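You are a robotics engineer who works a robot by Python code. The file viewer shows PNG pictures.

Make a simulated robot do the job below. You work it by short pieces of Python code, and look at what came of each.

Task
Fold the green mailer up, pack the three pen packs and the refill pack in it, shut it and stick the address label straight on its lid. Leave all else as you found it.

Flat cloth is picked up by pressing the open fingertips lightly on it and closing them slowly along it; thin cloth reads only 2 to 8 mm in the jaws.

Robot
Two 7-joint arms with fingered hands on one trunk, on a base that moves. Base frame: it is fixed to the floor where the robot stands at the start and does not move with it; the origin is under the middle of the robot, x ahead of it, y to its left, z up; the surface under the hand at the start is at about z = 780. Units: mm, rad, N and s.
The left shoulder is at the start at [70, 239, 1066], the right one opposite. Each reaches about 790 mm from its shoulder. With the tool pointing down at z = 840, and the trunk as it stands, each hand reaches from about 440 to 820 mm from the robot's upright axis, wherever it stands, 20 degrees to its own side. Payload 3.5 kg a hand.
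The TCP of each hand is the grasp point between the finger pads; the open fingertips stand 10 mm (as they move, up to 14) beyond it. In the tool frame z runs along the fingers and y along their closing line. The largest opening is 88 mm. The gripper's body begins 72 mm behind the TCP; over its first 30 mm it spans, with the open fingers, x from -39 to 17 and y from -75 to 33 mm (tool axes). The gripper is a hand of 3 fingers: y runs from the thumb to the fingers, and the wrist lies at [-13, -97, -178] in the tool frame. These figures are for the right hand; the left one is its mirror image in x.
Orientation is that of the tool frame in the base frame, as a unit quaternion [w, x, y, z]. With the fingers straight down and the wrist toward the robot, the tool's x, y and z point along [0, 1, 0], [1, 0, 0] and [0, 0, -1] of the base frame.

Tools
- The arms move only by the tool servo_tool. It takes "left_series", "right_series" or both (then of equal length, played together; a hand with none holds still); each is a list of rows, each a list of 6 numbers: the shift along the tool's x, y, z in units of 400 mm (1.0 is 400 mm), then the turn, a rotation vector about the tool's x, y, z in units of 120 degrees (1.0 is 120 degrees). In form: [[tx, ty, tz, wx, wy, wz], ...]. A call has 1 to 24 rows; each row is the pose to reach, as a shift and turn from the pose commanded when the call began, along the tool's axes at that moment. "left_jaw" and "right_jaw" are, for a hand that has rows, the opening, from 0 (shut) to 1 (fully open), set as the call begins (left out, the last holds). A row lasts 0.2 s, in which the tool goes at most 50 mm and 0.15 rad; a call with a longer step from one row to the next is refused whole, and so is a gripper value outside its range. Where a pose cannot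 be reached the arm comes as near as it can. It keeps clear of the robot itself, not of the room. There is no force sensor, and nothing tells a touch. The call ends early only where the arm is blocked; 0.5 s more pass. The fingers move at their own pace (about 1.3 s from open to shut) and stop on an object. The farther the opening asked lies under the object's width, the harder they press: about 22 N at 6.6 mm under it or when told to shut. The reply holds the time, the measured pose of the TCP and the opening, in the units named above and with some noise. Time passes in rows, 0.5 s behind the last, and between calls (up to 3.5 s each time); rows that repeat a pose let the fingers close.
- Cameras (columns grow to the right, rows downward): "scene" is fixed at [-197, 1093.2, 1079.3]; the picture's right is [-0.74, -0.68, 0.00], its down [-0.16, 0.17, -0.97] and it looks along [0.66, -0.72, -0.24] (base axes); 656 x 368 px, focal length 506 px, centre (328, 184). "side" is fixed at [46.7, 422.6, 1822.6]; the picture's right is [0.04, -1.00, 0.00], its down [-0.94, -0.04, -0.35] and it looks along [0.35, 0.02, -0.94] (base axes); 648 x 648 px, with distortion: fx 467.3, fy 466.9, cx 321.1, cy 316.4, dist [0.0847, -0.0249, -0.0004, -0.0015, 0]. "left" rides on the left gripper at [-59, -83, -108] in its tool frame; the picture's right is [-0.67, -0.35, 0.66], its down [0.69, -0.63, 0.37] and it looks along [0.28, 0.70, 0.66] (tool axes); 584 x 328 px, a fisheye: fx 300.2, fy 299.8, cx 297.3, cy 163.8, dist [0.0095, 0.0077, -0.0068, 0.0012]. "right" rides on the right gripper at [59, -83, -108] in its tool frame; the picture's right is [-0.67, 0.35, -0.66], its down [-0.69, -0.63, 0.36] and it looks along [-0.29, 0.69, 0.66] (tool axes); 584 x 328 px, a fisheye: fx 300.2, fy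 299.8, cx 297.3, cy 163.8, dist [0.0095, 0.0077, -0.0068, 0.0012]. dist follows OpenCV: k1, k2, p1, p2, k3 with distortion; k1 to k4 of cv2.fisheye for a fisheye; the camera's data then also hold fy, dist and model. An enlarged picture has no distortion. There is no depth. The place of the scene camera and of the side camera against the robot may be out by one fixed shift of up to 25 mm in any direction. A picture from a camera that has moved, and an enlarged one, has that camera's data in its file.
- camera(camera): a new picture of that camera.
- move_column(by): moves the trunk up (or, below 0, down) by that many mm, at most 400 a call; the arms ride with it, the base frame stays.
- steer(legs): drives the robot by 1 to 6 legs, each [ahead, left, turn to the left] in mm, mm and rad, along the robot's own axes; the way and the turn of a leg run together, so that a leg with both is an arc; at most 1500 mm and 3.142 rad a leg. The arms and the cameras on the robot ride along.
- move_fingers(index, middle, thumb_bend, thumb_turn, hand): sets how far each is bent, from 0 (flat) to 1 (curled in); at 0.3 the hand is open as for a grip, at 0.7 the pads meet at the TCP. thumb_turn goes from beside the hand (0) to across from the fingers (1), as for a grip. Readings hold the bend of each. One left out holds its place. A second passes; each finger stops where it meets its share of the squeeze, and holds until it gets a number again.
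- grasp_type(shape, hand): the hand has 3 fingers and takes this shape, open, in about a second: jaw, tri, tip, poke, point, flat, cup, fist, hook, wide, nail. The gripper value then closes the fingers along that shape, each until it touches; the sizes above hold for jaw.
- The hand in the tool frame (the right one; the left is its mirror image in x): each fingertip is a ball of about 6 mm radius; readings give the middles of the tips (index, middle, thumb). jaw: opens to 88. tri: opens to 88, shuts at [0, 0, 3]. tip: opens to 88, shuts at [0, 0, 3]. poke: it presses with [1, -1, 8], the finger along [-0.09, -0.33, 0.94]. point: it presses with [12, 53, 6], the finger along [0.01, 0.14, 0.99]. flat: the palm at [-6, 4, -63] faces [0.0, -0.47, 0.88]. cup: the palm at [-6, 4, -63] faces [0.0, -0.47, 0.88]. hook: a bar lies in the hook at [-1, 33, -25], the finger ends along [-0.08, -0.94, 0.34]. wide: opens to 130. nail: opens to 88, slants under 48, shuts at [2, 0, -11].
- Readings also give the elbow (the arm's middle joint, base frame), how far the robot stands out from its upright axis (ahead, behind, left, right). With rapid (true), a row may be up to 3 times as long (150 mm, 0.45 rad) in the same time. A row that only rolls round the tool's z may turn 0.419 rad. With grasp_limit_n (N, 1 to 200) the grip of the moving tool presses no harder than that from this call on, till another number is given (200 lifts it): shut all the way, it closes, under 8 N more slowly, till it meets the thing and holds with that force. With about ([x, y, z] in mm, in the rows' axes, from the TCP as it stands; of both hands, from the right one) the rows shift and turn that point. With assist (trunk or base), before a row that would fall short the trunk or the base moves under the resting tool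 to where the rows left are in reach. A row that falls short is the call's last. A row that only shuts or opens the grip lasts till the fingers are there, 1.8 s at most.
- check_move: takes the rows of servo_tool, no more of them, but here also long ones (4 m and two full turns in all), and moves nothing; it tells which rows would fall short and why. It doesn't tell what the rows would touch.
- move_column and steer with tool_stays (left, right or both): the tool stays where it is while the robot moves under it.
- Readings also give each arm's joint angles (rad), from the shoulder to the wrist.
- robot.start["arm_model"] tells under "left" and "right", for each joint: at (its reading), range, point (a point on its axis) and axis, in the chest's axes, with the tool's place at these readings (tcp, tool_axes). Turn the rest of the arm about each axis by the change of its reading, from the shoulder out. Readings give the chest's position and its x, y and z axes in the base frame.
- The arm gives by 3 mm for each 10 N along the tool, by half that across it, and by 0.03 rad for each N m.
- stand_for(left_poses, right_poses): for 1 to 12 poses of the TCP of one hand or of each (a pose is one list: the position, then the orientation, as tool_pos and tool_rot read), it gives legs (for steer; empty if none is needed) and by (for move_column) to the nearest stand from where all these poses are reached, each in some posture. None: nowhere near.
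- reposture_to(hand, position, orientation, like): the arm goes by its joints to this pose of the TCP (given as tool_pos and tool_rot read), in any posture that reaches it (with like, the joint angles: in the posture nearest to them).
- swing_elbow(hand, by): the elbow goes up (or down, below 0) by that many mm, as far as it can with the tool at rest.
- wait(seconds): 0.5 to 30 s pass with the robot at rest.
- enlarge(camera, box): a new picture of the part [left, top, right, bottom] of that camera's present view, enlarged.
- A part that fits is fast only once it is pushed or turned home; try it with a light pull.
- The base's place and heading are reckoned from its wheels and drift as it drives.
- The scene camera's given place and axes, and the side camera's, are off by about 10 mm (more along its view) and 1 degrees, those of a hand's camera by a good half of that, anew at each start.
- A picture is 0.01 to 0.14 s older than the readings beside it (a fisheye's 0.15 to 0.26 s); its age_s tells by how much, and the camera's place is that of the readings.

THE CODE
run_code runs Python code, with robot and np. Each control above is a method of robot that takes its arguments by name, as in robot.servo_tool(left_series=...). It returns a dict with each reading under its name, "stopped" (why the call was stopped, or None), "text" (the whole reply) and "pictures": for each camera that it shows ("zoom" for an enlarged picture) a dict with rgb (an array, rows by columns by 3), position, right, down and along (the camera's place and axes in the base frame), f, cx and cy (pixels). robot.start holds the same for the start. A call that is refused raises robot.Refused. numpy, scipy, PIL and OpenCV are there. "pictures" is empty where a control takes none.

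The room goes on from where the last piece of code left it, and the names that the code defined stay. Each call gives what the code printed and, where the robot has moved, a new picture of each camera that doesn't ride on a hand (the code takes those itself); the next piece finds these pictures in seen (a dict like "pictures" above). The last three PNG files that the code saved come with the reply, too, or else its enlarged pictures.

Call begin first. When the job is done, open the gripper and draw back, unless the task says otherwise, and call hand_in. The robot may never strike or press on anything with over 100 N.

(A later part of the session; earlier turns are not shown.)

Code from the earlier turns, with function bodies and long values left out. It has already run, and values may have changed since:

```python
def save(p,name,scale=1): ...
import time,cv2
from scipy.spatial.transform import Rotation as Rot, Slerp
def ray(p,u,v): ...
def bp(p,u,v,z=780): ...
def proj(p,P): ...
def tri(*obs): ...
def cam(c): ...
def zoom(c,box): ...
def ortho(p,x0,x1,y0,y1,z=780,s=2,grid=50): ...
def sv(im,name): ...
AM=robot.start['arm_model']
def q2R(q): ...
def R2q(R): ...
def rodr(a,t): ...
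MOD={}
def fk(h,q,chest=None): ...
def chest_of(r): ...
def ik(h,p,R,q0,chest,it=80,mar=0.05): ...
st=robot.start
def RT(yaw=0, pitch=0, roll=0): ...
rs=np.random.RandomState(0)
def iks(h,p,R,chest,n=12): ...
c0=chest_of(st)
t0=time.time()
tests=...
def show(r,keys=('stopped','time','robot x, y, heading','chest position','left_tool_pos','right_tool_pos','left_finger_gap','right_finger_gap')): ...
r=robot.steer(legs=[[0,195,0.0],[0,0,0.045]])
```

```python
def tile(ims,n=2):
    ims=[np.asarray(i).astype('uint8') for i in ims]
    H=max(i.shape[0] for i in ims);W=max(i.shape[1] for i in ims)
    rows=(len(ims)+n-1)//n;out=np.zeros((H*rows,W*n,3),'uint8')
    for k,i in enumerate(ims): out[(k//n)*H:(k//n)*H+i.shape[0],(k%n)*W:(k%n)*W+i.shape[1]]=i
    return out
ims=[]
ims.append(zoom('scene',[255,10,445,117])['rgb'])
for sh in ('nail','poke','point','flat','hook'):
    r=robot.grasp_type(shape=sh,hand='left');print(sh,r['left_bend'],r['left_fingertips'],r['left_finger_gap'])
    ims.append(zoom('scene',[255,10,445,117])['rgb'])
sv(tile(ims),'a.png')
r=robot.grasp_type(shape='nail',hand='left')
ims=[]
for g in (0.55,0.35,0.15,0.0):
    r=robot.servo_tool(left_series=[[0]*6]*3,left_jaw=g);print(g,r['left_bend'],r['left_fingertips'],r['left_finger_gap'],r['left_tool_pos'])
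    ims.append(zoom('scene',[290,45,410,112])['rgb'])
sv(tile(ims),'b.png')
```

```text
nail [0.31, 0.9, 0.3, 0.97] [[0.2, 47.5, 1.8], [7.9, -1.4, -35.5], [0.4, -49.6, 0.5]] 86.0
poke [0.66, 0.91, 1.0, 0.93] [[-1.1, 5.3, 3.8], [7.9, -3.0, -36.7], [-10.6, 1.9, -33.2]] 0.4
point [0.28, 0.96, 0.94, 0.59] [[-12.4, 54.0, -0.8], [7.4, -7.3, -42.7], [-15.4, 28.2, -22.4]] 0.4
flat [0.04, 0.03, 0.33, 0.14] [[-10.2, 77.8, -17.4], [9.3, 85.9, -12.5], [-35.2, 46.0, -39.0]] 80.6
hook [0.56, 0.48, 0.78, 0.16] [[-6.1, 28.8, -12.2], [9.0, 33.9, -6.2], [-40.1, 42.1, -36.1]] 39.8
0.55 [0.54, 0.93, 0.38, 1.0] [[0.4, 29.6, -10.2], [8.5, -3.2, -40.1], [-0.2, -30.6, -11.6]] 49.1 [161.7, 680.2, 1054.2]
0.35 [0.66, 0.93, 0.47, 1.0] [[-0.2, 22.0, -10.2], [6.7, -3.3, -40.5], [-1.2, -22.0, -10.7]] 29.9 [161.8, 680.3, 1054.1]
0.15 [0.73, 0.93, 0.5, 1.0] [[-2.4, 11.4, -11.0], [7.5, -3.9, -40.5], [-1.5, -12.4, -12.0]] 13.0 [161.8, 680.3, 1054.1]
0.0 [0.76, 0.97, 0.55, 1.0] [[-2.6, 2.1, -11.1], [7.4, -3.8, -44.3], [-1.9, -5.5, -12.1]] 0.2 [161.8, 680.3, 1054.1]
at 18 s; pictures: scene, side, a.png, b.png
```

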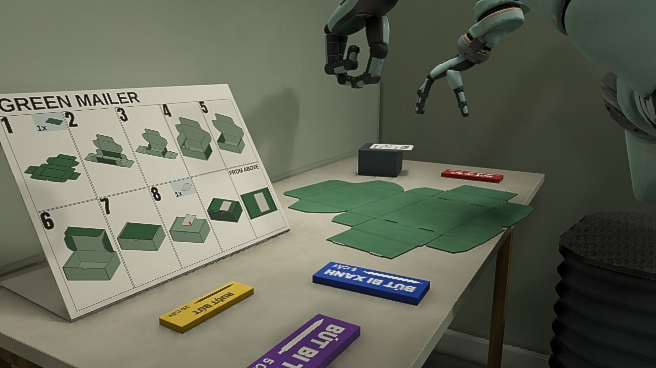

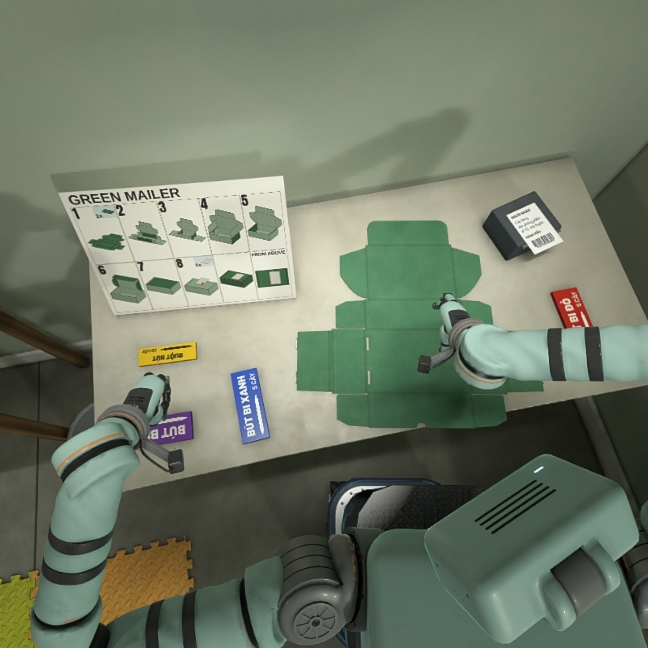

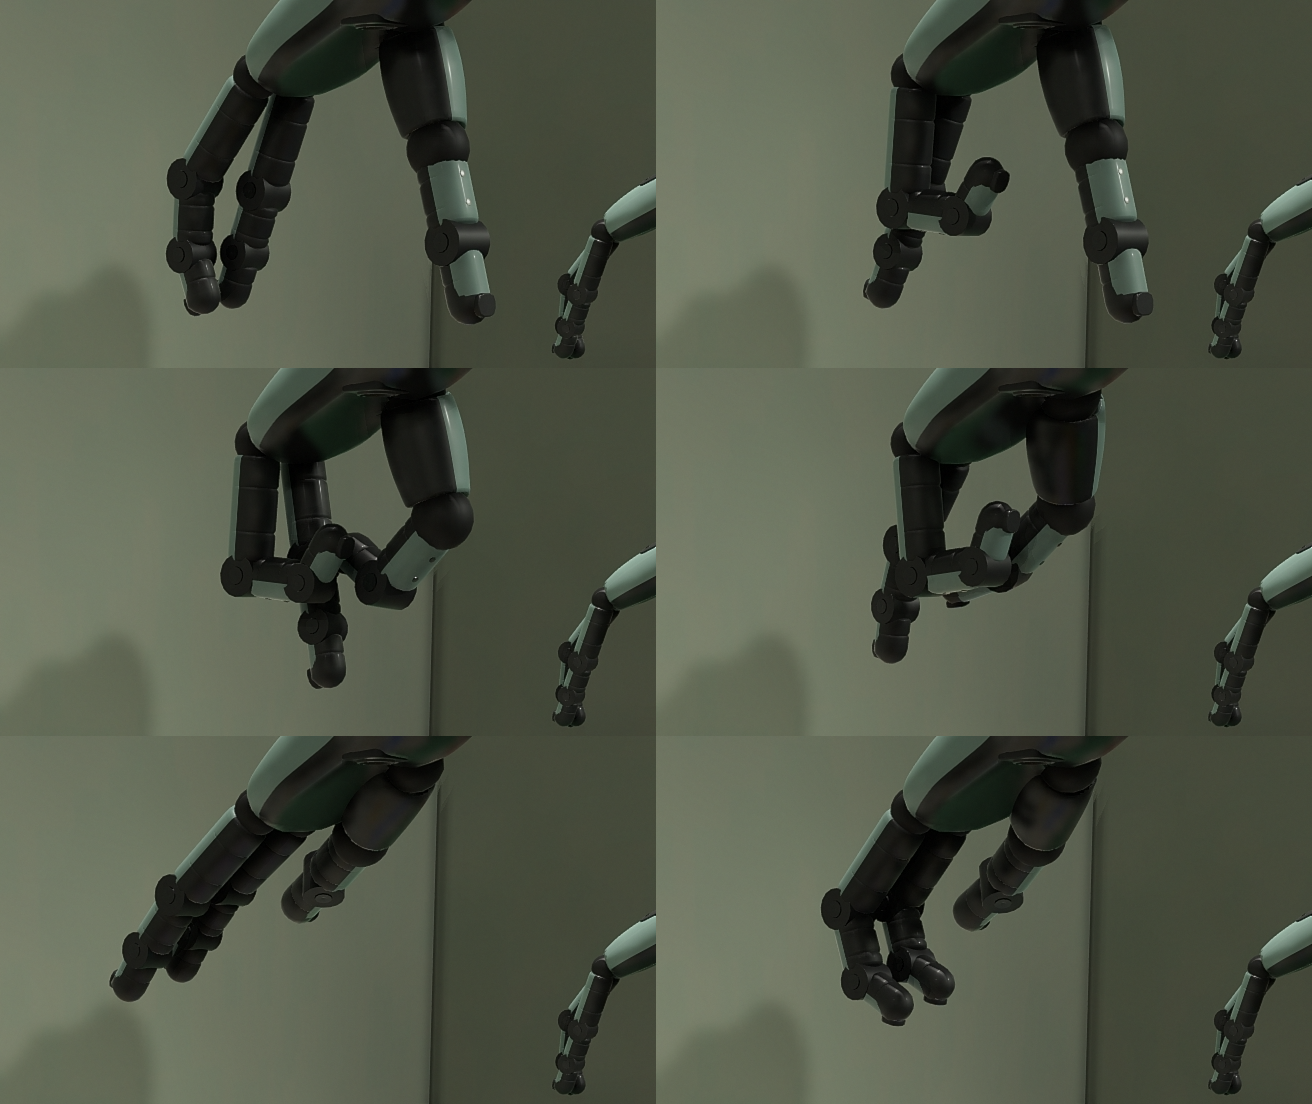

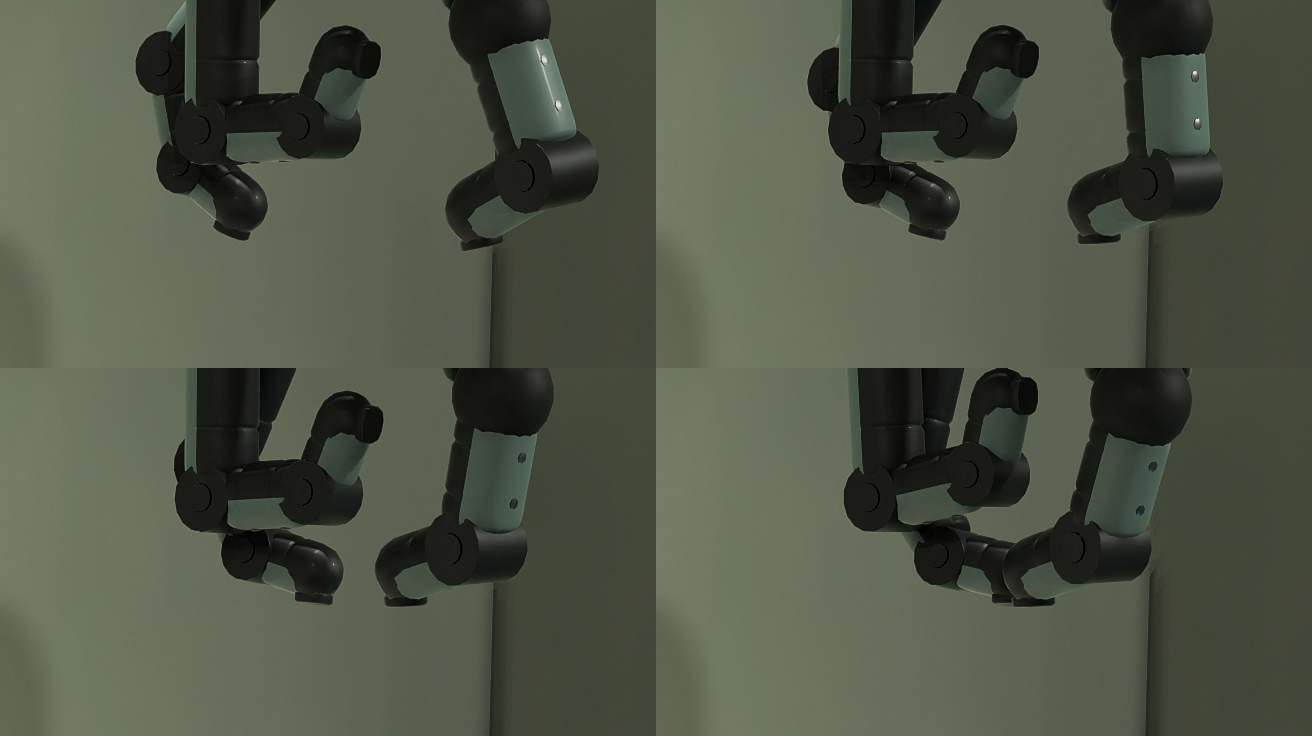

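```python
HS=('left','right')
cmd={};LAST={'r':r}
def meas(h,r=None):
    r=r or LAST['r'];return np.array(r[h+'_tool_pos'],float),q2R(r[h+'_tool_rot'])
def upd(r):
    if 'left_tool_pos' in r: LAST['r']=r
    return r
def rd():
    return upd(robot.wait(seconds=0.5))
def sync(*hs):
    for h in (hs or HS): cmd[h]=meas(h)
def tips(h,r=None):
    r=r or LAST['r'];p,R=meas(h,r);return p+np.array(r[h+'_fingertips'])@R.T
def interp(a,b,n):
    rv=Rot.from_matrix(b[1]@a[1].T).as_rotvec()
    return [(a[0]+(b[0]-a[0])*k/n,Rot.from_rotvec(rv*k/n).as_matrix()@a[1]) for k in range(1,n+1)]
def nsteps(a,b,v,w): 
    return max(1,int(np.ceil(max(np.linalg.norm(b[0]-a[0])/v,Rot.from_matrix(b[1]@a[1].T).magnitude()/w)-1e-6)))
def rows_of(base,poses):
    p0,R0=base
    return [list(map(float,np.r_[R0.T@(p-p0)/400,Rot.from_matrix(R0.T@R).as_rotvec()/np.radians(120)])) for p,R in poses]
def norm_wp(h,wps):
    if isinstance(wps,tuple): wps=[wps]
    out=[];R=cmd[h][1]
    for w in wps:
        if isinstance(w,tuple): p,R=w
        else: p=w
        out.append((np.array(p,float),R))
    return out
def dense(L=None,R=None,v=30,w=0.12):
    W={h:norm_wp(h,x) for h,x in (('left',L),('right',R)) if x is not None}
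    n=max(len(x) for x in W.values())
    for h in W: W[h]=W[h]+[W[h][-1]]*(n-len(W[h]))
    out={h:[] for h in W};cur={h:cmd[h] for h in W}
    for i in range(n):
        k=max(nsteps(cur[h],W[h][i],v,w) for h in W)
        for h in W: out[h]+=interp(cur[h],W[h][i],k);cur[h]=W[h][i]
    return out
def stat(hs=HS):
    r=LAST['r']
    for h in hs:
        p,R=meas(h);print(f' {h} tcp',p,'err',p-cmd[h][0],'rot err',np.degrees(Rot.from_matrix(R@cmd[h][1].T).as_rotvec()),'gap',r[h+'_finger_gap'],'tips',np.round(tips(h),1).tolist())
class Stop(Exception):pass
def go(L=None,R=None,v=30,w=0.12,lj=None,rj=None,lim=None,quiet=False,hold=0,**kw):
    D=dense(L,R,v,w)
    for h in D: D[h]+= [D[h][-1]]*hold
    n=len(next(iter(D.values())))
    for i in range(0,n,24):
        a=dict(kw)
        for h in D: a[h+'_series']=rows_of(cmd[h],D[h][i:i+24])
        if i==0:
            if lj is not None:a['left_jaw']=lj
            if rj is not None:a['right_jaw']=rj
            if lim is not None:a['grasp_limit_n']=lim
        r=upd(robot.servo_tool(**a))
        for h in D: cmd[h]=D[h][i:i+24][-1]
        if r['stopped']:
            print('STOPPED',r['stopped']);stat(list(D));sync(*D);raise Stop(r['stopped'])
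    if not quiet: stat(list(D))
    return r
def chk(L=None,R=None):
    a={}
    W={h:norm_wp(h,x) for h,x in (('left',L),('right',R)) if x is not None}
    n=max(len(x) for x in W.values())
    for h in W: a[h+'_series']=rows_of(cmd[h],W[h]+[W[h][-1]]*(n-len(W[h])))
    r=robot.check_move(**a);print(r['text']);return r
def shape(h,s): return upd(robot.grasp_type(shape=s,hand=h))
def jaw(h,g,lim=None,n=2):
    k={'L' if h=='left' else 'R':[cmd[h]]*n,'lj' if h=='left' else 'rj':g}
    return go(lim=lim,quiet=True,**k)
rd();sync()
chk(L=([150,720,1075],RT(41)))
r=go(L=([150,720,1075],RT(41)),lj=0.3)
print(r['text'])
c=cam('scene');uv=proj(c,tips('left'));print(uv)
u,v_=uv.mean(0)
save(zoom('scene',[u-55,v_-31,u+55,v_+31]),'a.png',2)
```

```text
every row is in reach
left fingertips at the last pose, as now bent (base frame): [[154.0, 719.0, 1086.0], [143.0, 724.0, 1123.0], [148.0, 715.0, 1087.0]]
 left tcp [ 150.8  719.1 1074.7] err [ 0.8 -0.9 -0.3] rot err [-0.1 -0.3  0.1] gap 26.7 tips [[166.5, 731.3, 1085.4], [142.5, 723.6, 1114.8], [135.5, 705.2, 1086.9]]
time: 20.4
left_tool_pos: [150.8, 719.1, 1074.7]
left_tool_rot: [0.003, 0.414, 0.91, 0.0]
left_finger_gap: 26.7
left_shape: nail
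left_bend: [0.69, 0.93, 0.5, 1.0]
left_fingertips: [[-1.2, 19.9, -10.6], [8.6, -3.2, -40.2], [-0.5, -20.7, -12.2]]
left_joint angles: [-0.862, 1.417, 1.709, 2.14, 2.185, -2.08, 1.588]
left_elbow: [-175.0, 719.4, 1105.3]
right_tool_pos: [326.5, 220.0, 992.0]
right_tool_rot: [0.0, 0.691, 0.723, -0.001]
right_finger_gap: 87.5
right_shape: jaw
right_bend: [0.3, 0.3, 0.3, 0.97]
right_fingertips: [[4.9, 48.6, 2.2], [-9.8, 50.6, 2.8], [0.3, -50.3, 0.9]]
right_joint angles: [2.578, 0.756, -1.888, 2.035, -1.986, 1.297, -1.689]
right_elbow: [187.8, -52.9, 1297.6]
left joints allow a turn about the tool's z of: [1.396, -0.698]
trunk travel left (down, up): [-150.0, 305.0]
robot x, y, heading: [-145.0, 193.3, 0.049]
stands out: [535.0, 250.0, 599.0, 331.0]
chest position: [-96.2, 196.7, 1064.5]
chest axes: [[0.9678, 0.0448, -0.2475], [-0.0467, 0.9989, -0.0017], [0.2472, 0.0132, 0.9689]]
[[303.7  55. ]
 [327.   22.7]
 [345.1  53.4]]
at 20 s; pictures: scene, side, a.png
```

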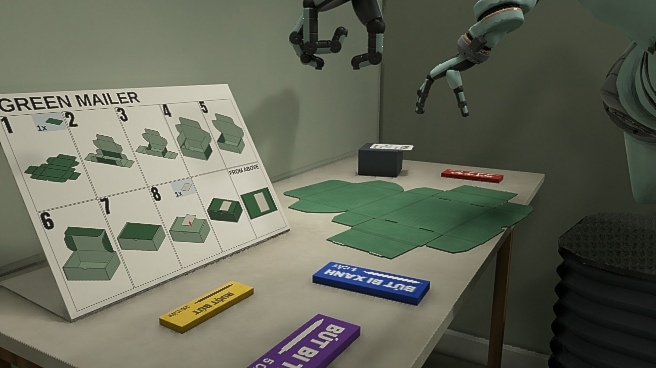

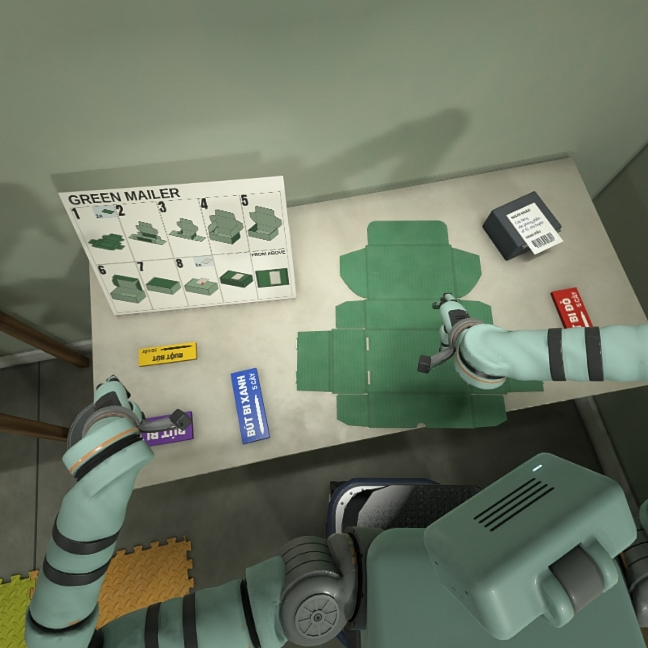

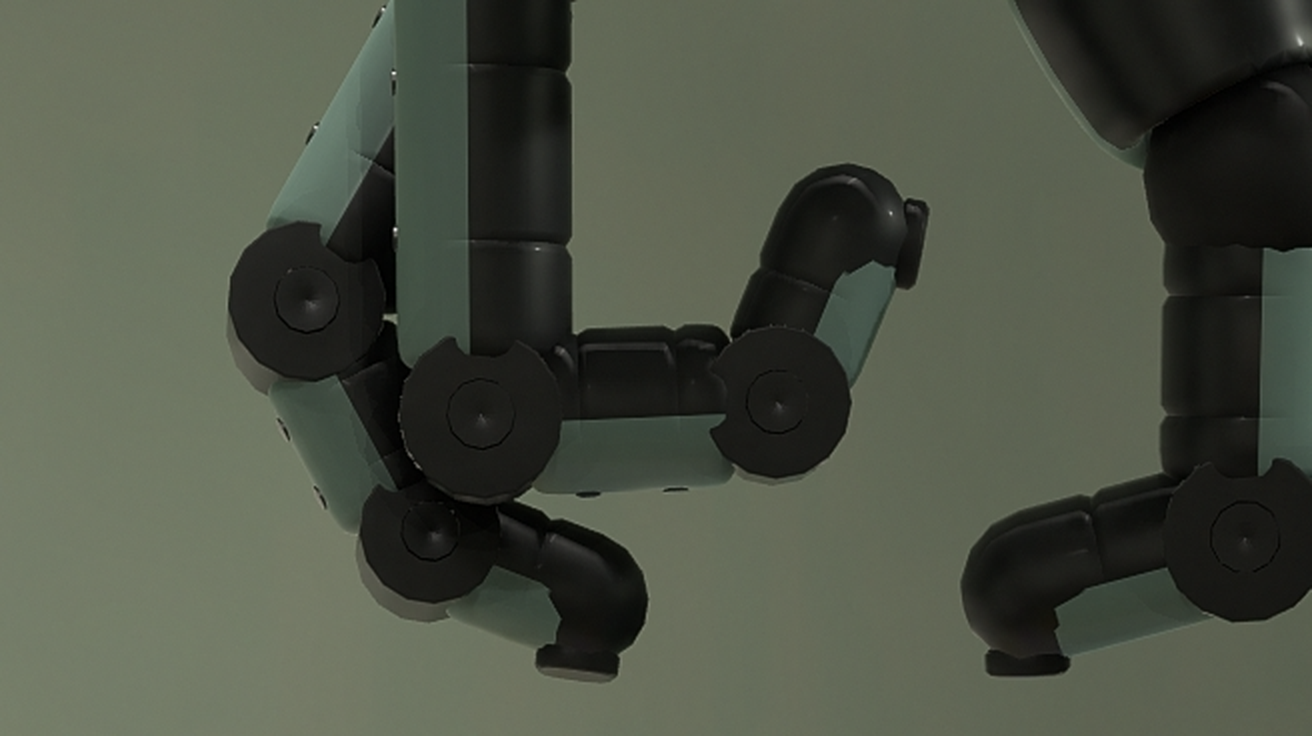

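```python
shape('left','jaw')
CAL=[]
def calshot():
    r=rd();ims=[];rec=[]
    for c in ('scene','side'):
        p=cam(c)
        for h in HS:
            T=tips(h);uv=proj(p,T);u,v=(uv.max(0)+uv.min(0))/2
            s=max(50,np.ptp(uv[:,0])/2+25,np.ptp(uv[:,1])/2*1.8+25)
            b=[u-s,v-s*.56,u+s,v+s*.56] if c=='scene' else [u-54,v-54,u+54,v+54]
            H,W=p['rgb'].shape[:2];b=[max(0,b[0]),max(0,b[1]),min(W,b[2]),min(H,b[3])]
            z=zoom(c,b);im=np.array(z['rgb']).copy()
            for t,(a,b_) in zip('imt',proj(z,T)): cv2.drawMarker(im,(int(round(a)),int(round(b_))),(255,0,0),0,8,1);cv2.putText(im,t,(int(a)+5,int(b_)-5),0,.5,(255,0,0),1)
            ims.append(im);rec.append((c,h,z,T))
    CAL.append(rec);sv(np.vstack([np.hstack(ims[:2]),np.pad(np.hstack([np.pad(i,((0,0),(0,8),(0,0))) for i in ims[2:]]),0)]),'a.png')
chk(L=[([250,560,1000],RT(0,20)),([330,400,870],RT(-30,45))],R=[([340,120,990],RT(10,20)),([330,30,870],RT(30,45))])
go(L=[([250,560,1000],RT(0,20)),([330,400,870],RT(-30,45))],R=[([340,120,990],RT(10,20)),([330,30,870],RT(30,45))])
calshot()
```

```text
left hand would fall short: row 2 (row 2: joint 1, 4 at its end (1 is at the shoulder); short by 209.0 mm and 0.628 rad; another posture of the arm reaches the last pose; with assist the robot looks for a place from which the rows are in reach)
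right hand would fall short: row 2 (row 2: joint 4, 5 at its end (1 is at the shoulder); short by 136.0 mm and 0.506 rad; another posture of the arm reaches the last pose; with assist the robot looks for a place from which the rows are in reach)
left fingertips at the last pose, as now bent (base frame): [[359.0, 377.0, 903.0], [366.0, 389.0, 901.0], [301.0, 415.0, 833.0]]
right fingertips at the last pose, as now bent (base frame): [[358.0, 51.0, 904.0], [367.0, 40.0, 904.0], [300.0, 12.0, 835.0]]
 left tcp [253.1 554.6 995.8] err [-76.9 154.6 125.8] rot err [ 6.2 24.  29.1] gap 84.9 tips [[299.0, 549.5, 1010.2], [301.0, 563.6, 1010.0], [205.5, 553.6, 976.8]]
 right tcp [337.7 109.2 980.5] err [  7.7  79.2 110.5] rot err [ -7.8  21.1 -18. ] gap 87.5 tips [[381.5, 123.2, 997.1], [386.5, 109.2, 997.3], [292.5, 100.2, 960.4]]
at 25 s; pictures: scene, side, a.png
```

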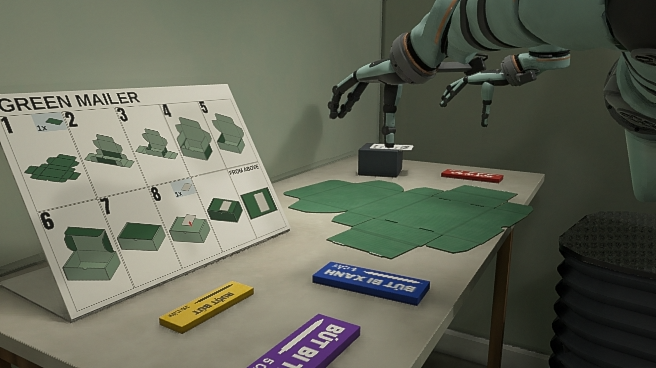

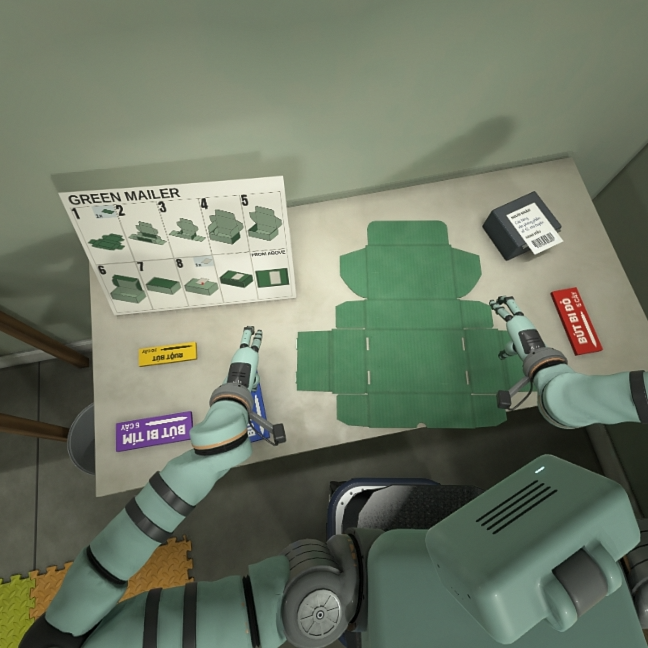

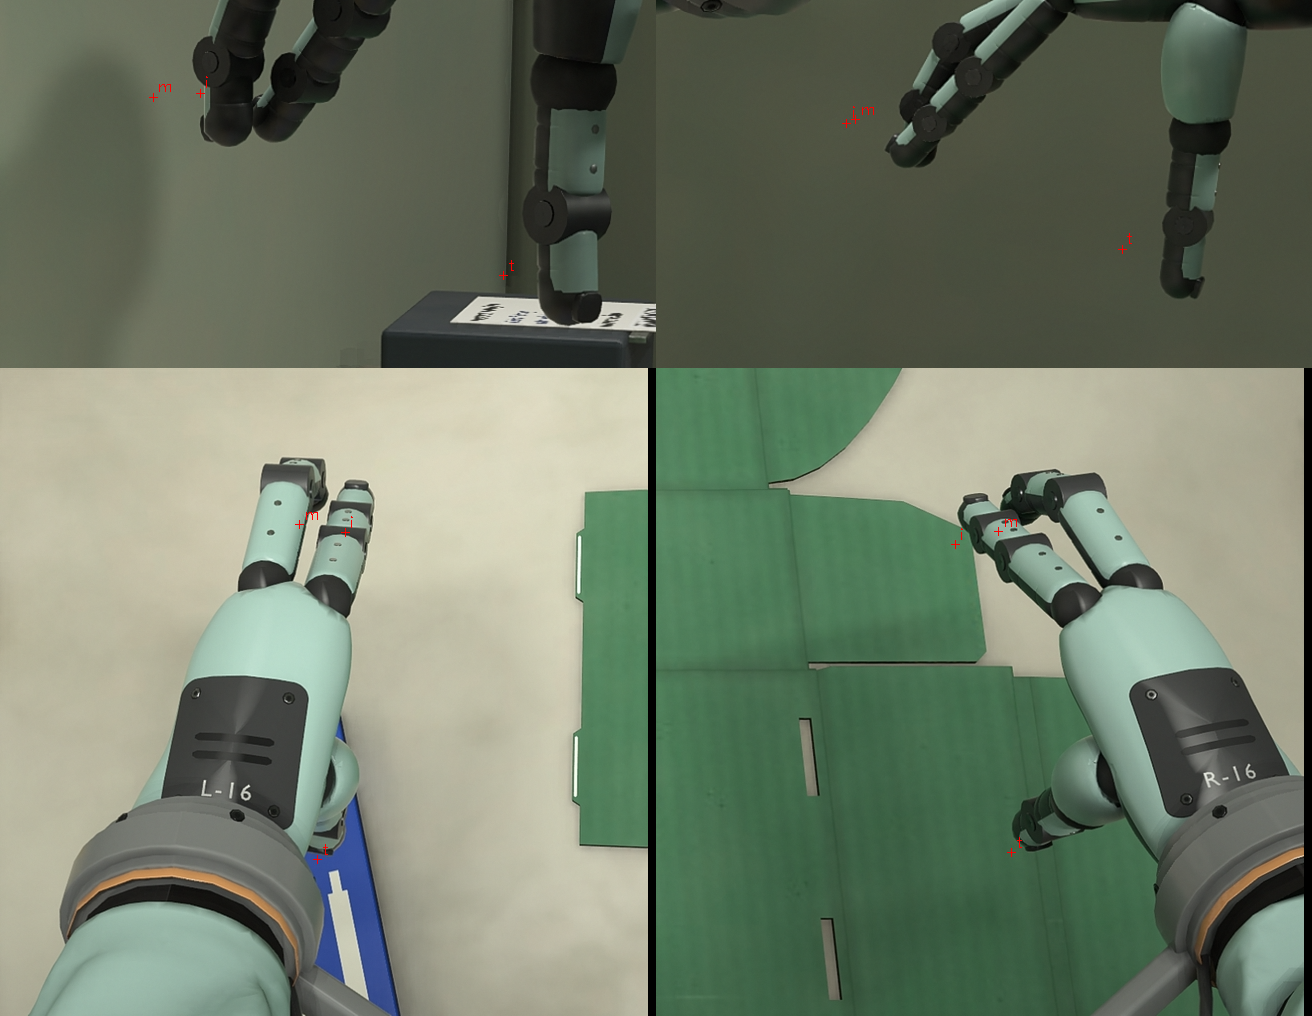

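```python
print(LAST['r']['text'])
sync()
r=robot.check_move(left_series=[[0,0,0.3,0,0,0]]);print(r.keys());print(r)
for h in HS:
    q=np.array(LAST['r'][h+'_joint angles'])
    for q4 in (0.03,0.3,1,1.5,2,2.5):
        q[3]=q4;_,_,pts,axs=fk(h,q);print(q4,round(np.linalg.norm(pts[5]-pts[1])),end='; ')
    print()
```

```text
time: 24.9
left_tool_pos: [253.1, 554.7, 995.7]
left_tool_rot: [0.128, 0.698, 0.694, 0.123]
left_finger_gap: 84.9
left_shape: jaw
left_bend: [0.31, 0.3, 0.09, 0.98]
left_fingertips: [[-4.9, 48.0, 2.6], [9.2, 49.8, 3.3], [-1.2, -51.2, 1.2]]
left_joint angles: [-1.007, 1.545, 1.396, 2.515, 1.314, -0.962, 1.25]
left_elbow: [-147.1, 725.9, 1131.6]
right_tool_pos: [337.9, 109.3, 980.5]
right_tool_rot: [0.122, 0.62, 0.76, 0.152]
right_finger_gap: 87.5
right_shape: jaw
right_bend: [0.3, 0.3, 0.3, 0.97]
right_fingertips: [[4.9, 48.6, 2.2], [-9.8, 50.6, 2.8], [0.3, -50.3, 0.9]]
right_joint angles: [2.59, 1.112, -2.203, 2.513, -2.861, 1.295, -1.36]
right_elbow: [161.3, -162.4, 1286.7]
trunk travel left (down, up): [-150.0, 305.0]
robot x, y, heading: [-145.0, 193.3, 0.049]
stands out: [535.0, 250.0, 605.0, 442.0]
chest position: [-97.5, 196.2, 1067.8]
chest axes: [[0.9687, 0.0451, -0.2439], [-0.0467, 0.9989, -0.0009], [0.2436, 0.0123, 0.9698]]
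dict_keys(['stopped', 'text', 'every row is in reach', 'left fingertips at the last pose, as now bent (base frame)', 'pictures'])
{'stopped': None, 'text': 'every row is in reach\nleft fingertips at the last pose, as now bent (base frame): [[341.0, 550.0, 898.0], [343.0, 564.0, 899.0], [247.0, 555.0, 866.0]]', 'every row is in reach': '', 'left fingertips at the last pose, as now bent (base frame)': [[341.0, 550.0, 898.0], [343.0, 564.0, 899.0], [247.0, 555.0, 866.0]], 'pictures': {}}
0.03 588; 0.3 589; 1 543; 1.5 469; 2 366; 2.5 240; 
0.03 588; 0.3 589; 1 543; 1.5 469; 2 366; 2.5 240;
at 25 s; pictures: scene, side
```

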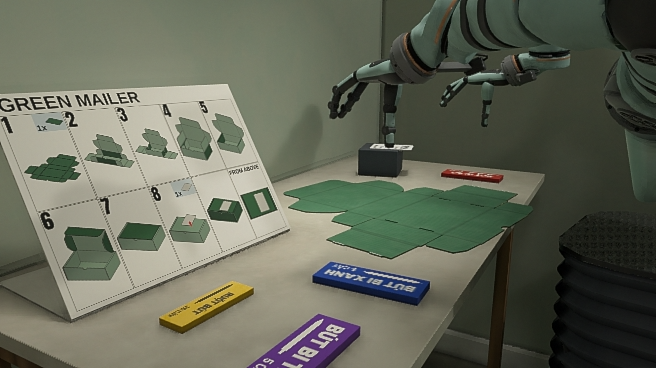

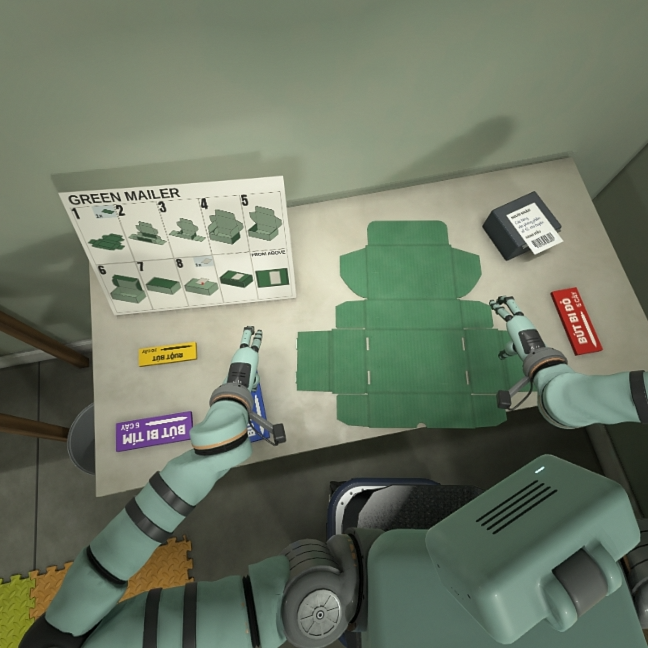

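```python
np.set_printoptions(precision=2)
ch=chest_of(LAST['r']);ch2=(ch[0]+[0,0,80],ch[1])
for h,p,R in (('left',[330,335,860],RT(-45,15)),('right',[335,95,860],RT(45,15))):
    sol=iks(h,p,R,ch2,n=70);rng=MOD[h]['rng']
    L=[]
    for q in sol:
        _,_,pts,_=fk(h,q,ch2);L.append((np.sign(q[5]),np.sign(q[2]),pts[3][2],q,pts[3],np.minimum(q-rng[:,0],rng[:,1]-q).min()))
    L.sort(key=lambda t:t[:3]);last=None
    for t in L:
        if last is None or t[:2]!=last[:2] or t[2]-last[2]>35:
            print(h,t[3],'elbow',np.round(t[4]),'mar',round(t[5],2));last=t
np.set_printoptions(precision=1)
```

```text
left [ 0.41  0.44 -0.17  2.14  1.21 -1.51  0.2 ] elbow [ 12. 553. 871.] mar 0.37
left [ 0.51  0.78 -0.41  2.15  1.15 -1.17  0.36] elbow [ 36. 630. 930.] mar 0.37
left [ 0.64  0.99 -0.64  2.16  1.07 -0.95  0.51] elbow [ 60. 666. 985.] mar 0.36
left [ 0.82  1.13 -0.88  2.16  0.95 -0.78  0.68] elbow [  82.  681. 1034.] mar 0.35
left [ 1.08  1.24 -1.22  2.17  0.74 -0.61  0.95] elbow [ 108.  684. 1089.] mar 0.34
left [ 1.33  1.27 -1.52  2.18  0.5  -0.53  1.24] elbow [ 127.  677. 1129.] mar 0.34
left [ 1.67  1.24 -1.94  2.17  0.09 -0.48  1.76] elbow [ 154.  655. 1180.] mar 0.34
left [ 1.91  1.14 -2.25  2.16 -0.25 -0.53  2.25] elbow [ 176.  623. 1221.] mar 0.32
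left [ 0.39  0.1   0.03  2.14  1.21 -1.81  0.06] elbow [  3. 462. 846.] mar 0.37
left [ 0.41  0.43 -0.16  2.14 -2.81  1.51  2.45] elbow [ 12. 552. 870.] mar 0.05
left [ 0.5   0.75 -0.39  2.15 -2.64  1.2   2.83] elbow [ 34. 625. 924.] mar 0.17
left [ 0.77  1.11 -0.82  2.16 -2.59  0.81 -2.93] elbow [  77.  679. 1023.] mar 0.08
left [ 1.11  1.25 -1.25  2.17 -2.73  0.6  -2.48] elbow [ 110.  684. 1093.] mar 0.13
left [ 1.79  1.2  -2.09  2.17  2.81  0.49 -1.41] elbow [ 164.  642. 1200.] mar 0.05
left [ 2.08  1.01 -2.48  2.16  2.37  0.64 -0.85] elbow [ 194.  586. 1252.] mar 0.09
right [ 0.37  0.37 -0.16  2.2   1.1  -1.55  0.28] elbow [  31. -135.  860.] mar 0.32
right [ 0.43  0.63 -0.32  2.2   1.06 -1.34  0.43] elbow [  54. -196.  896.] mar 0.31
right [ 0.54  0.86 -0.52  2.21  0.99 -1.13  0.6 ] elbow [  82. -242.  947.] mar 0.3
right [ 0.69  1.04 -0.74  2.22  0.89 -0.96  0.78] elbow [ 109. -266.  998.] mar 0.3
right [ 0.87  1.16 -0.98  2.23  0.76 -0.83  0.98] elbow [ 133. -274. 1045.] mar 0.29
right [ 1.05  1.23 -1.2   2.23  0.63 -0.75  1.16] elbow [ 150. -274. 1081.] mar 0.28
right [ 1.51  1.26 -1.76  2.23  0.27 -0.65  1.65] elbow [ 186. -252. 1154.] mar 0.28
right [ 0.38 -0.25  0.21  2.2   1.05 -2.   -0.08] elbow [  9.  37. 852.] mar 0.15
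right [ 0.44  0.67 -0.36  2.2  -2.81  1.3   2.88] elbow [  59. -207.  905.] mar 0.05
right [ 0.64  0.99 -0.67  2.21 -2.76  1.01 -2.95] elbow [ 102. -260.  983.] mar 0.05
right [ 0.87  1.16 -0.97  2.23 -2.81  0.83 -2.61] elbow [ 132. -274. 1044.] mar 0.05
right [ 1.8   1.18 -2.11  2.23  2.81  0.66 -1.43] elbow [ 208. -223. 1199.] mar 0.05
right [ 0.4  -0.32  0.26  2.2   2.81  2.04  1.64] elbow [ 10.  57. 858.] mar 0.06
at 25 s; pictures: none, as the robot has not moved
```

```python
r=upd(robot.move_column(by=140));show(r);print(r['chest axes'],r['trunk travel left (down, up)']);sync()
QN=np.array([0.8,1.1,-0.9,2.1,0.95,-0.9,0.7])
ch=chest_of(r)
tg={'left':(np.array([320,400,1020.]),RT(-30,0)),'right':(np.array([335,40,1020.]),RT(30,0))}
for h in HS:
    q1,e=ik(h,*tg[h],QN,ch);q0=np.array(r[h+'_joint angles']);print(h,np.round(q1,2).tolist(),e)
    for s in np.linspace(0,1,7):
        p,R,pts,_=fk(h,q0+(q1-q0)*s,ch);print('  ',p,'elbow',pts[3])
```

```text
{'stopped': None, 'time': 27.3, 'robot x, y, heading': [-145.0, 193.3, 0.049], 'chest position': [-149.4, 193.5, 1213.5], 'left_tool_pos': [253.5, 556.3, 1136.7], 'right_tool_pos': [338.5, 109.5, 1119.9], 'left_finger_gap': 84.9, 'right_finger_gap': 87.5}
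[[0.9961, 0.0465, -0.0756], [-0.0467, 0.9989, -0.001], [0.0755, 0.0045, 0.9971]] [-290.0, 165.0]
left [1.04, 1.23, -0.92, 2.07, 1.5, -1.21, 0.88] 5.9796222981516106e-05
   [ 249.7  552.9 1138.3] elbow [-139.6  731.2 1261.9]
   [ 260.3  561.4 1116.9] elbow [-129.1  735.2 1231.9]
   [ 274.5  550.8 1092.2] elbow [-106.   735.6 1204.1]
   [ 290.4  523.  1068.3] elbow [ -71.7  731.2 1183.1]
   [ 304.8  483.  1047.9] elbow [ -29.5  721.  1172.5]
   [ 314.7  438.9 1032. ] elbow [  16.4  704.7 1175. ]
   [ 320.  400. 1020.] elbow [  61.1  682.3 1191.7]
right [1.02, 1.17, -0.89, 2.1, 1.44, -1.34, 1.08] 3.318467975364845e-05
   [ 336.   107.1 1121.1] elbow [ 127.3 -163.1 1416.6]
   [ 247.7  175.6 1072.6] elbow [ 147.9 -177.5 1375.5]
   [ 211.   246.4 1128.6] elbow [ 159.2 -193.9 1332.7]
   [ 273.2  256.  1202.3] elbow [ 161.1 -211.7 1289.9]
   [ 370.2  191.5 1196.3] elbow [ 153.9 -230.5 1248.9]
   [ 401.   102.  1108.3] elbow [ 138.  -249.5 1211.4]
   [ 335.   40. 1020.] elbow [ 114.5 -268.  1178.8]
at 27 s; pictures: scene, side
```

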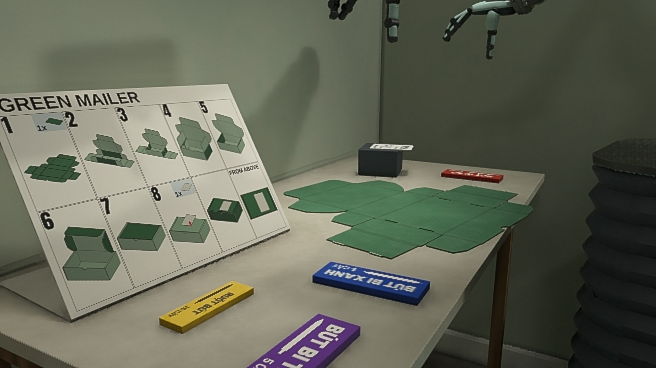

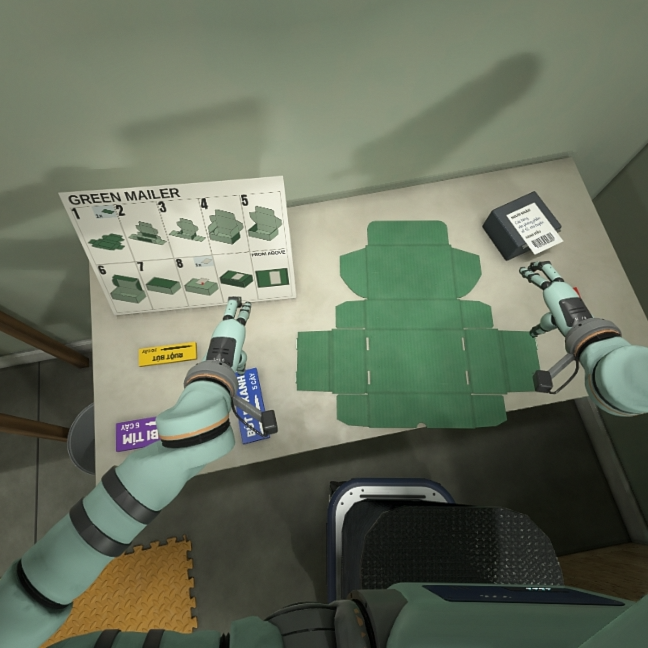

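```python
def repost(h,p,R,like=None):
    ch=chest_of(LAST['r'])
    q1,e=ik(h,np.array(p,float),R,QN if like is None else like,ch)
    r=upd(robot.reposture_to(hand=h,position=list(map(float,p)),orientation=R2q(R),like=list(map(float,q1))))
    cmd[h]=(np.array(p,float),R);print(r['stopped'],r[h+'_joint angles'],r[h+'_elbow']);stat([h]);return r
repost('right',*tg['right']);repost('left',*tg['left'])
r=upd(robot.move_column(by=-90));show(r);print(r['chest axes'],r['trunk travel left (down, up)']);rd();sync()
def precheck(D):
    n=len(next(iter(D.values())));idx=sorted(set(np.linspace(0,n-1,min(n,24)).round().astype(int)))
    a={h+'_series':rows_of(cmd[h],[D[h][i] for i in idx]) for h in D}
    r=robot.check_move(**a)
    if 'every row is in reach' not in r['text'] or 'short' in r['text']:
        print('CHECK:',[l for l in r['text'].split('\n') if 'fingertips' not in l],'of',len(idx));return False
    return True
def go(L=None,R=None,v=30,w=0.12,lj=None,rj=None,lim=None,quiet=False,hold=0,check=True,tol=12,**kw):
    D=dense(L,R,v,w)
    if check and not precheck(D): raise Stop('unreachable')
    for h in D: D[h]+= [D[h][-1]]*hold
    n=len(next(iter(D.values())))
    for i in range(0,n,24):
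        a=dict(kw)
        for h in D: a[h+'_series']=rows_of(cmd[h],D[h][i:i+24])
        if i==0:
            if lj is not None:a['left_jaw']=lj
            if rj is not None:a['right_jaw']=rj
            if lim is not None:a['grasp_limit_n']=lim
        r=upd(robot.servo_tool(**a))
        for h in D: cmd[h]=D[h][i:i+24][-1]
        extra=[l for l in r['text'].split('\n') if not l.startswith(('time','left_','right_','trunk travel','robot x','stands out','chest')) and 'joints allow' not in l]
        if extra: print('TEXT:',extra)
        bad=any(np.linalg.norm(meas(h)[0]-cmd[h][0])>tol for h in D)
        if r['stopped'] or bad or any('short' in l for l in extra):
            print('STOPPED',r['stopped']);stat(list(D));sync(*D);raise Stop(r['stopped'])
    if not quiet: stat(list(D))
    return r
def joints():
    for h in HS: print(' ',h,LAST['r'][h+'_joint angles'],'elbow',LAST['r'][h+'_elbow'])
go(L=([360,380,870],RT(-30,30)),R=([360,50,870],RT(30,30)),lj=1,rj=1);joints()
calshot()
```

```text
None [1.04, 1.196, -0.908, 2.117, 1.44, -1.318, 1.086] [114.7, -270.5, 1184.7]
 right tcp [ 334.4   40.3 1020.4] err [-0.6  0.3  0.4] rot err [ 0.  0. -0.] gap 87.9 tips [[374.0, 68.8, 1018.2], [383.1, 57.1, 1017.6], [290.7, 15.4, 1019.5]]
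None [1.037, 1.236, -0.92, 2.087, 1.489, -1.215, 0.906] [62.0, 684.5, 1195.1]
 left tcp [ 319.6  399.5 1019.8] err [-0.4 -0.5 -0.2] rot err [-0.2  0.   0.4] gap 84.9 tips [[358.9, 371.5, 1017.2], [367.4, 382.9, 1016.5], [275.8, 422.8, 1017.8]]
{'stopped': None, 'time': 36.2, 'robot x, y, heading': [-144.9, 193.3, 0.049], 'chest position': [-116.9, 194.9, 1120.8], 'left_tool_pos': [320.2, 398.4, 932.1], 'right_tool_pos': [334.2, 39.8, 931.2], 'left_finger_gap': 84.9, 'right_finger_gap': 87.9}
[[0.9834, 0.046, -0.1753], [-0.0467, 0.9989, 0.0], [0.1751, 0.0082, 0.9845]] [-200.0, 255.0]
 left tcp [359.5 379.6 868.6] err [-0.5 -0.4 -1.4] rot err [ 0.2  0.  -0.4] gap 84.9 tips [[394.0, 353.6, 890.2], [402.8, 364.8, 890.6], [322.5, 400.3, 842.8]]
 right tcp [360.2  48.8 870.9] err [ 0.2 -1.2  0.9] rot err [0.3 0.2 0.3] gap 87.9 tips [[395.1, 74.7, 893.3], [404.3, 63.0, 893.7], [322.8, 27.4, 845.0]]
  left [0.564, 1.124, -0.686, 2.152, 0.497, -0.642, 0.995] elbow [22.1, 690.9, 993.5]
  right [0.538, 1.143, -0.705, 2.241, 0.361, -0.782, 1.23] elbow [59.3, -291.1, 990.0]
at 39 s; pictures: scene, side, a.png
```

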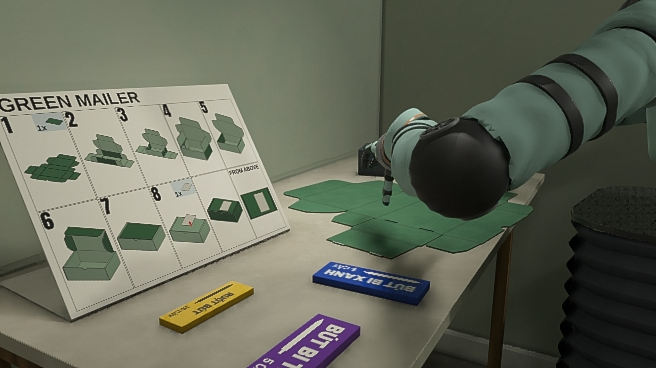

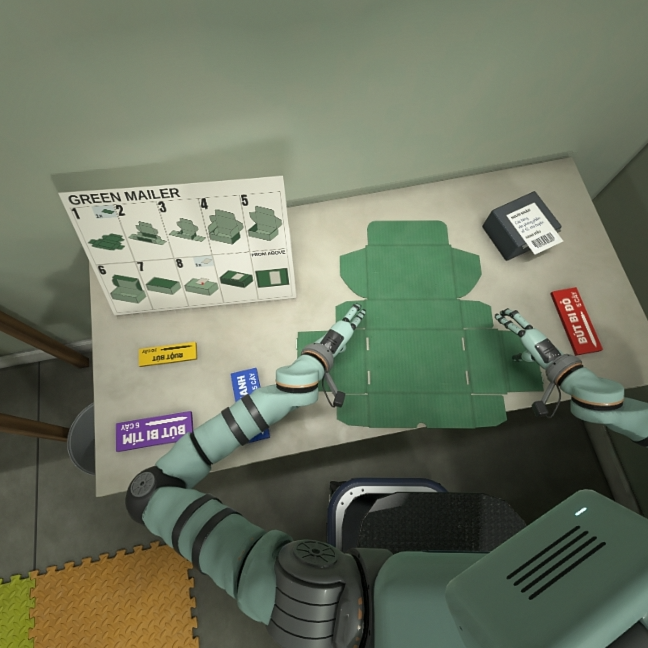

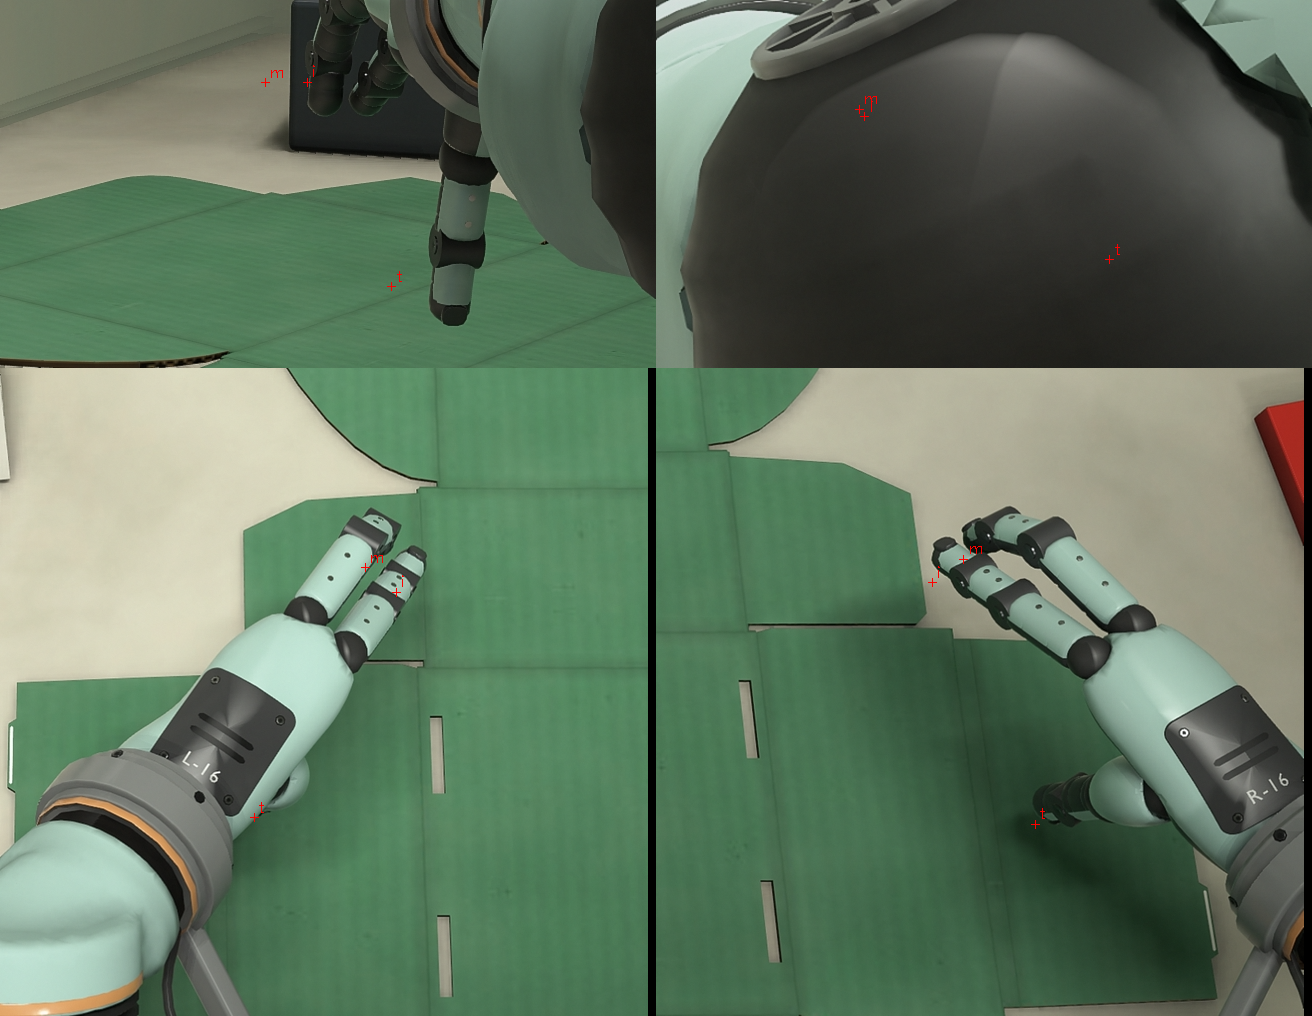

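```python
VIEWS=[]
def grab():
    r=rd()
    for h in HS:
        p=cam(h);VIEWS.append((h,p,meas(h)))
grab()
P=[(([300,400,900],RT(0,0)),([310,30,900],RT(0,0))),
   (([420,380,960],RT(-20,5)),([430,50,960],RT(20,5))),
   (([330,330,950],RT(-70,0)),([340,90,950],RT(70,0))),
   (([300,480,880],RT(-60,20)),([310,-40,880],RT(60,20))),
   (([260,360,930],RT(-10,-15)),([270,70,930],RT(10,-15)))]
for l,r_ in P:
    go(L=l,R=r_,quiet=True);grab()
sv(tile([v[1]['rgb'] for v in VIEWS],3),'b.png');joints()
calshot()
```

```text
left [1.182, 1.086, -0.859, 2.32, 1.796, -1.96, 1.813] elbow [131.0, 651.1, 1079.5]
  right [1.185, 1.045, -0.855, 2.321, 1.824, -2.054, 1.974] elbow [179.3, -231.0, 1075.0]
at 52 s; pictures: scene, side, b.png, a.png
```

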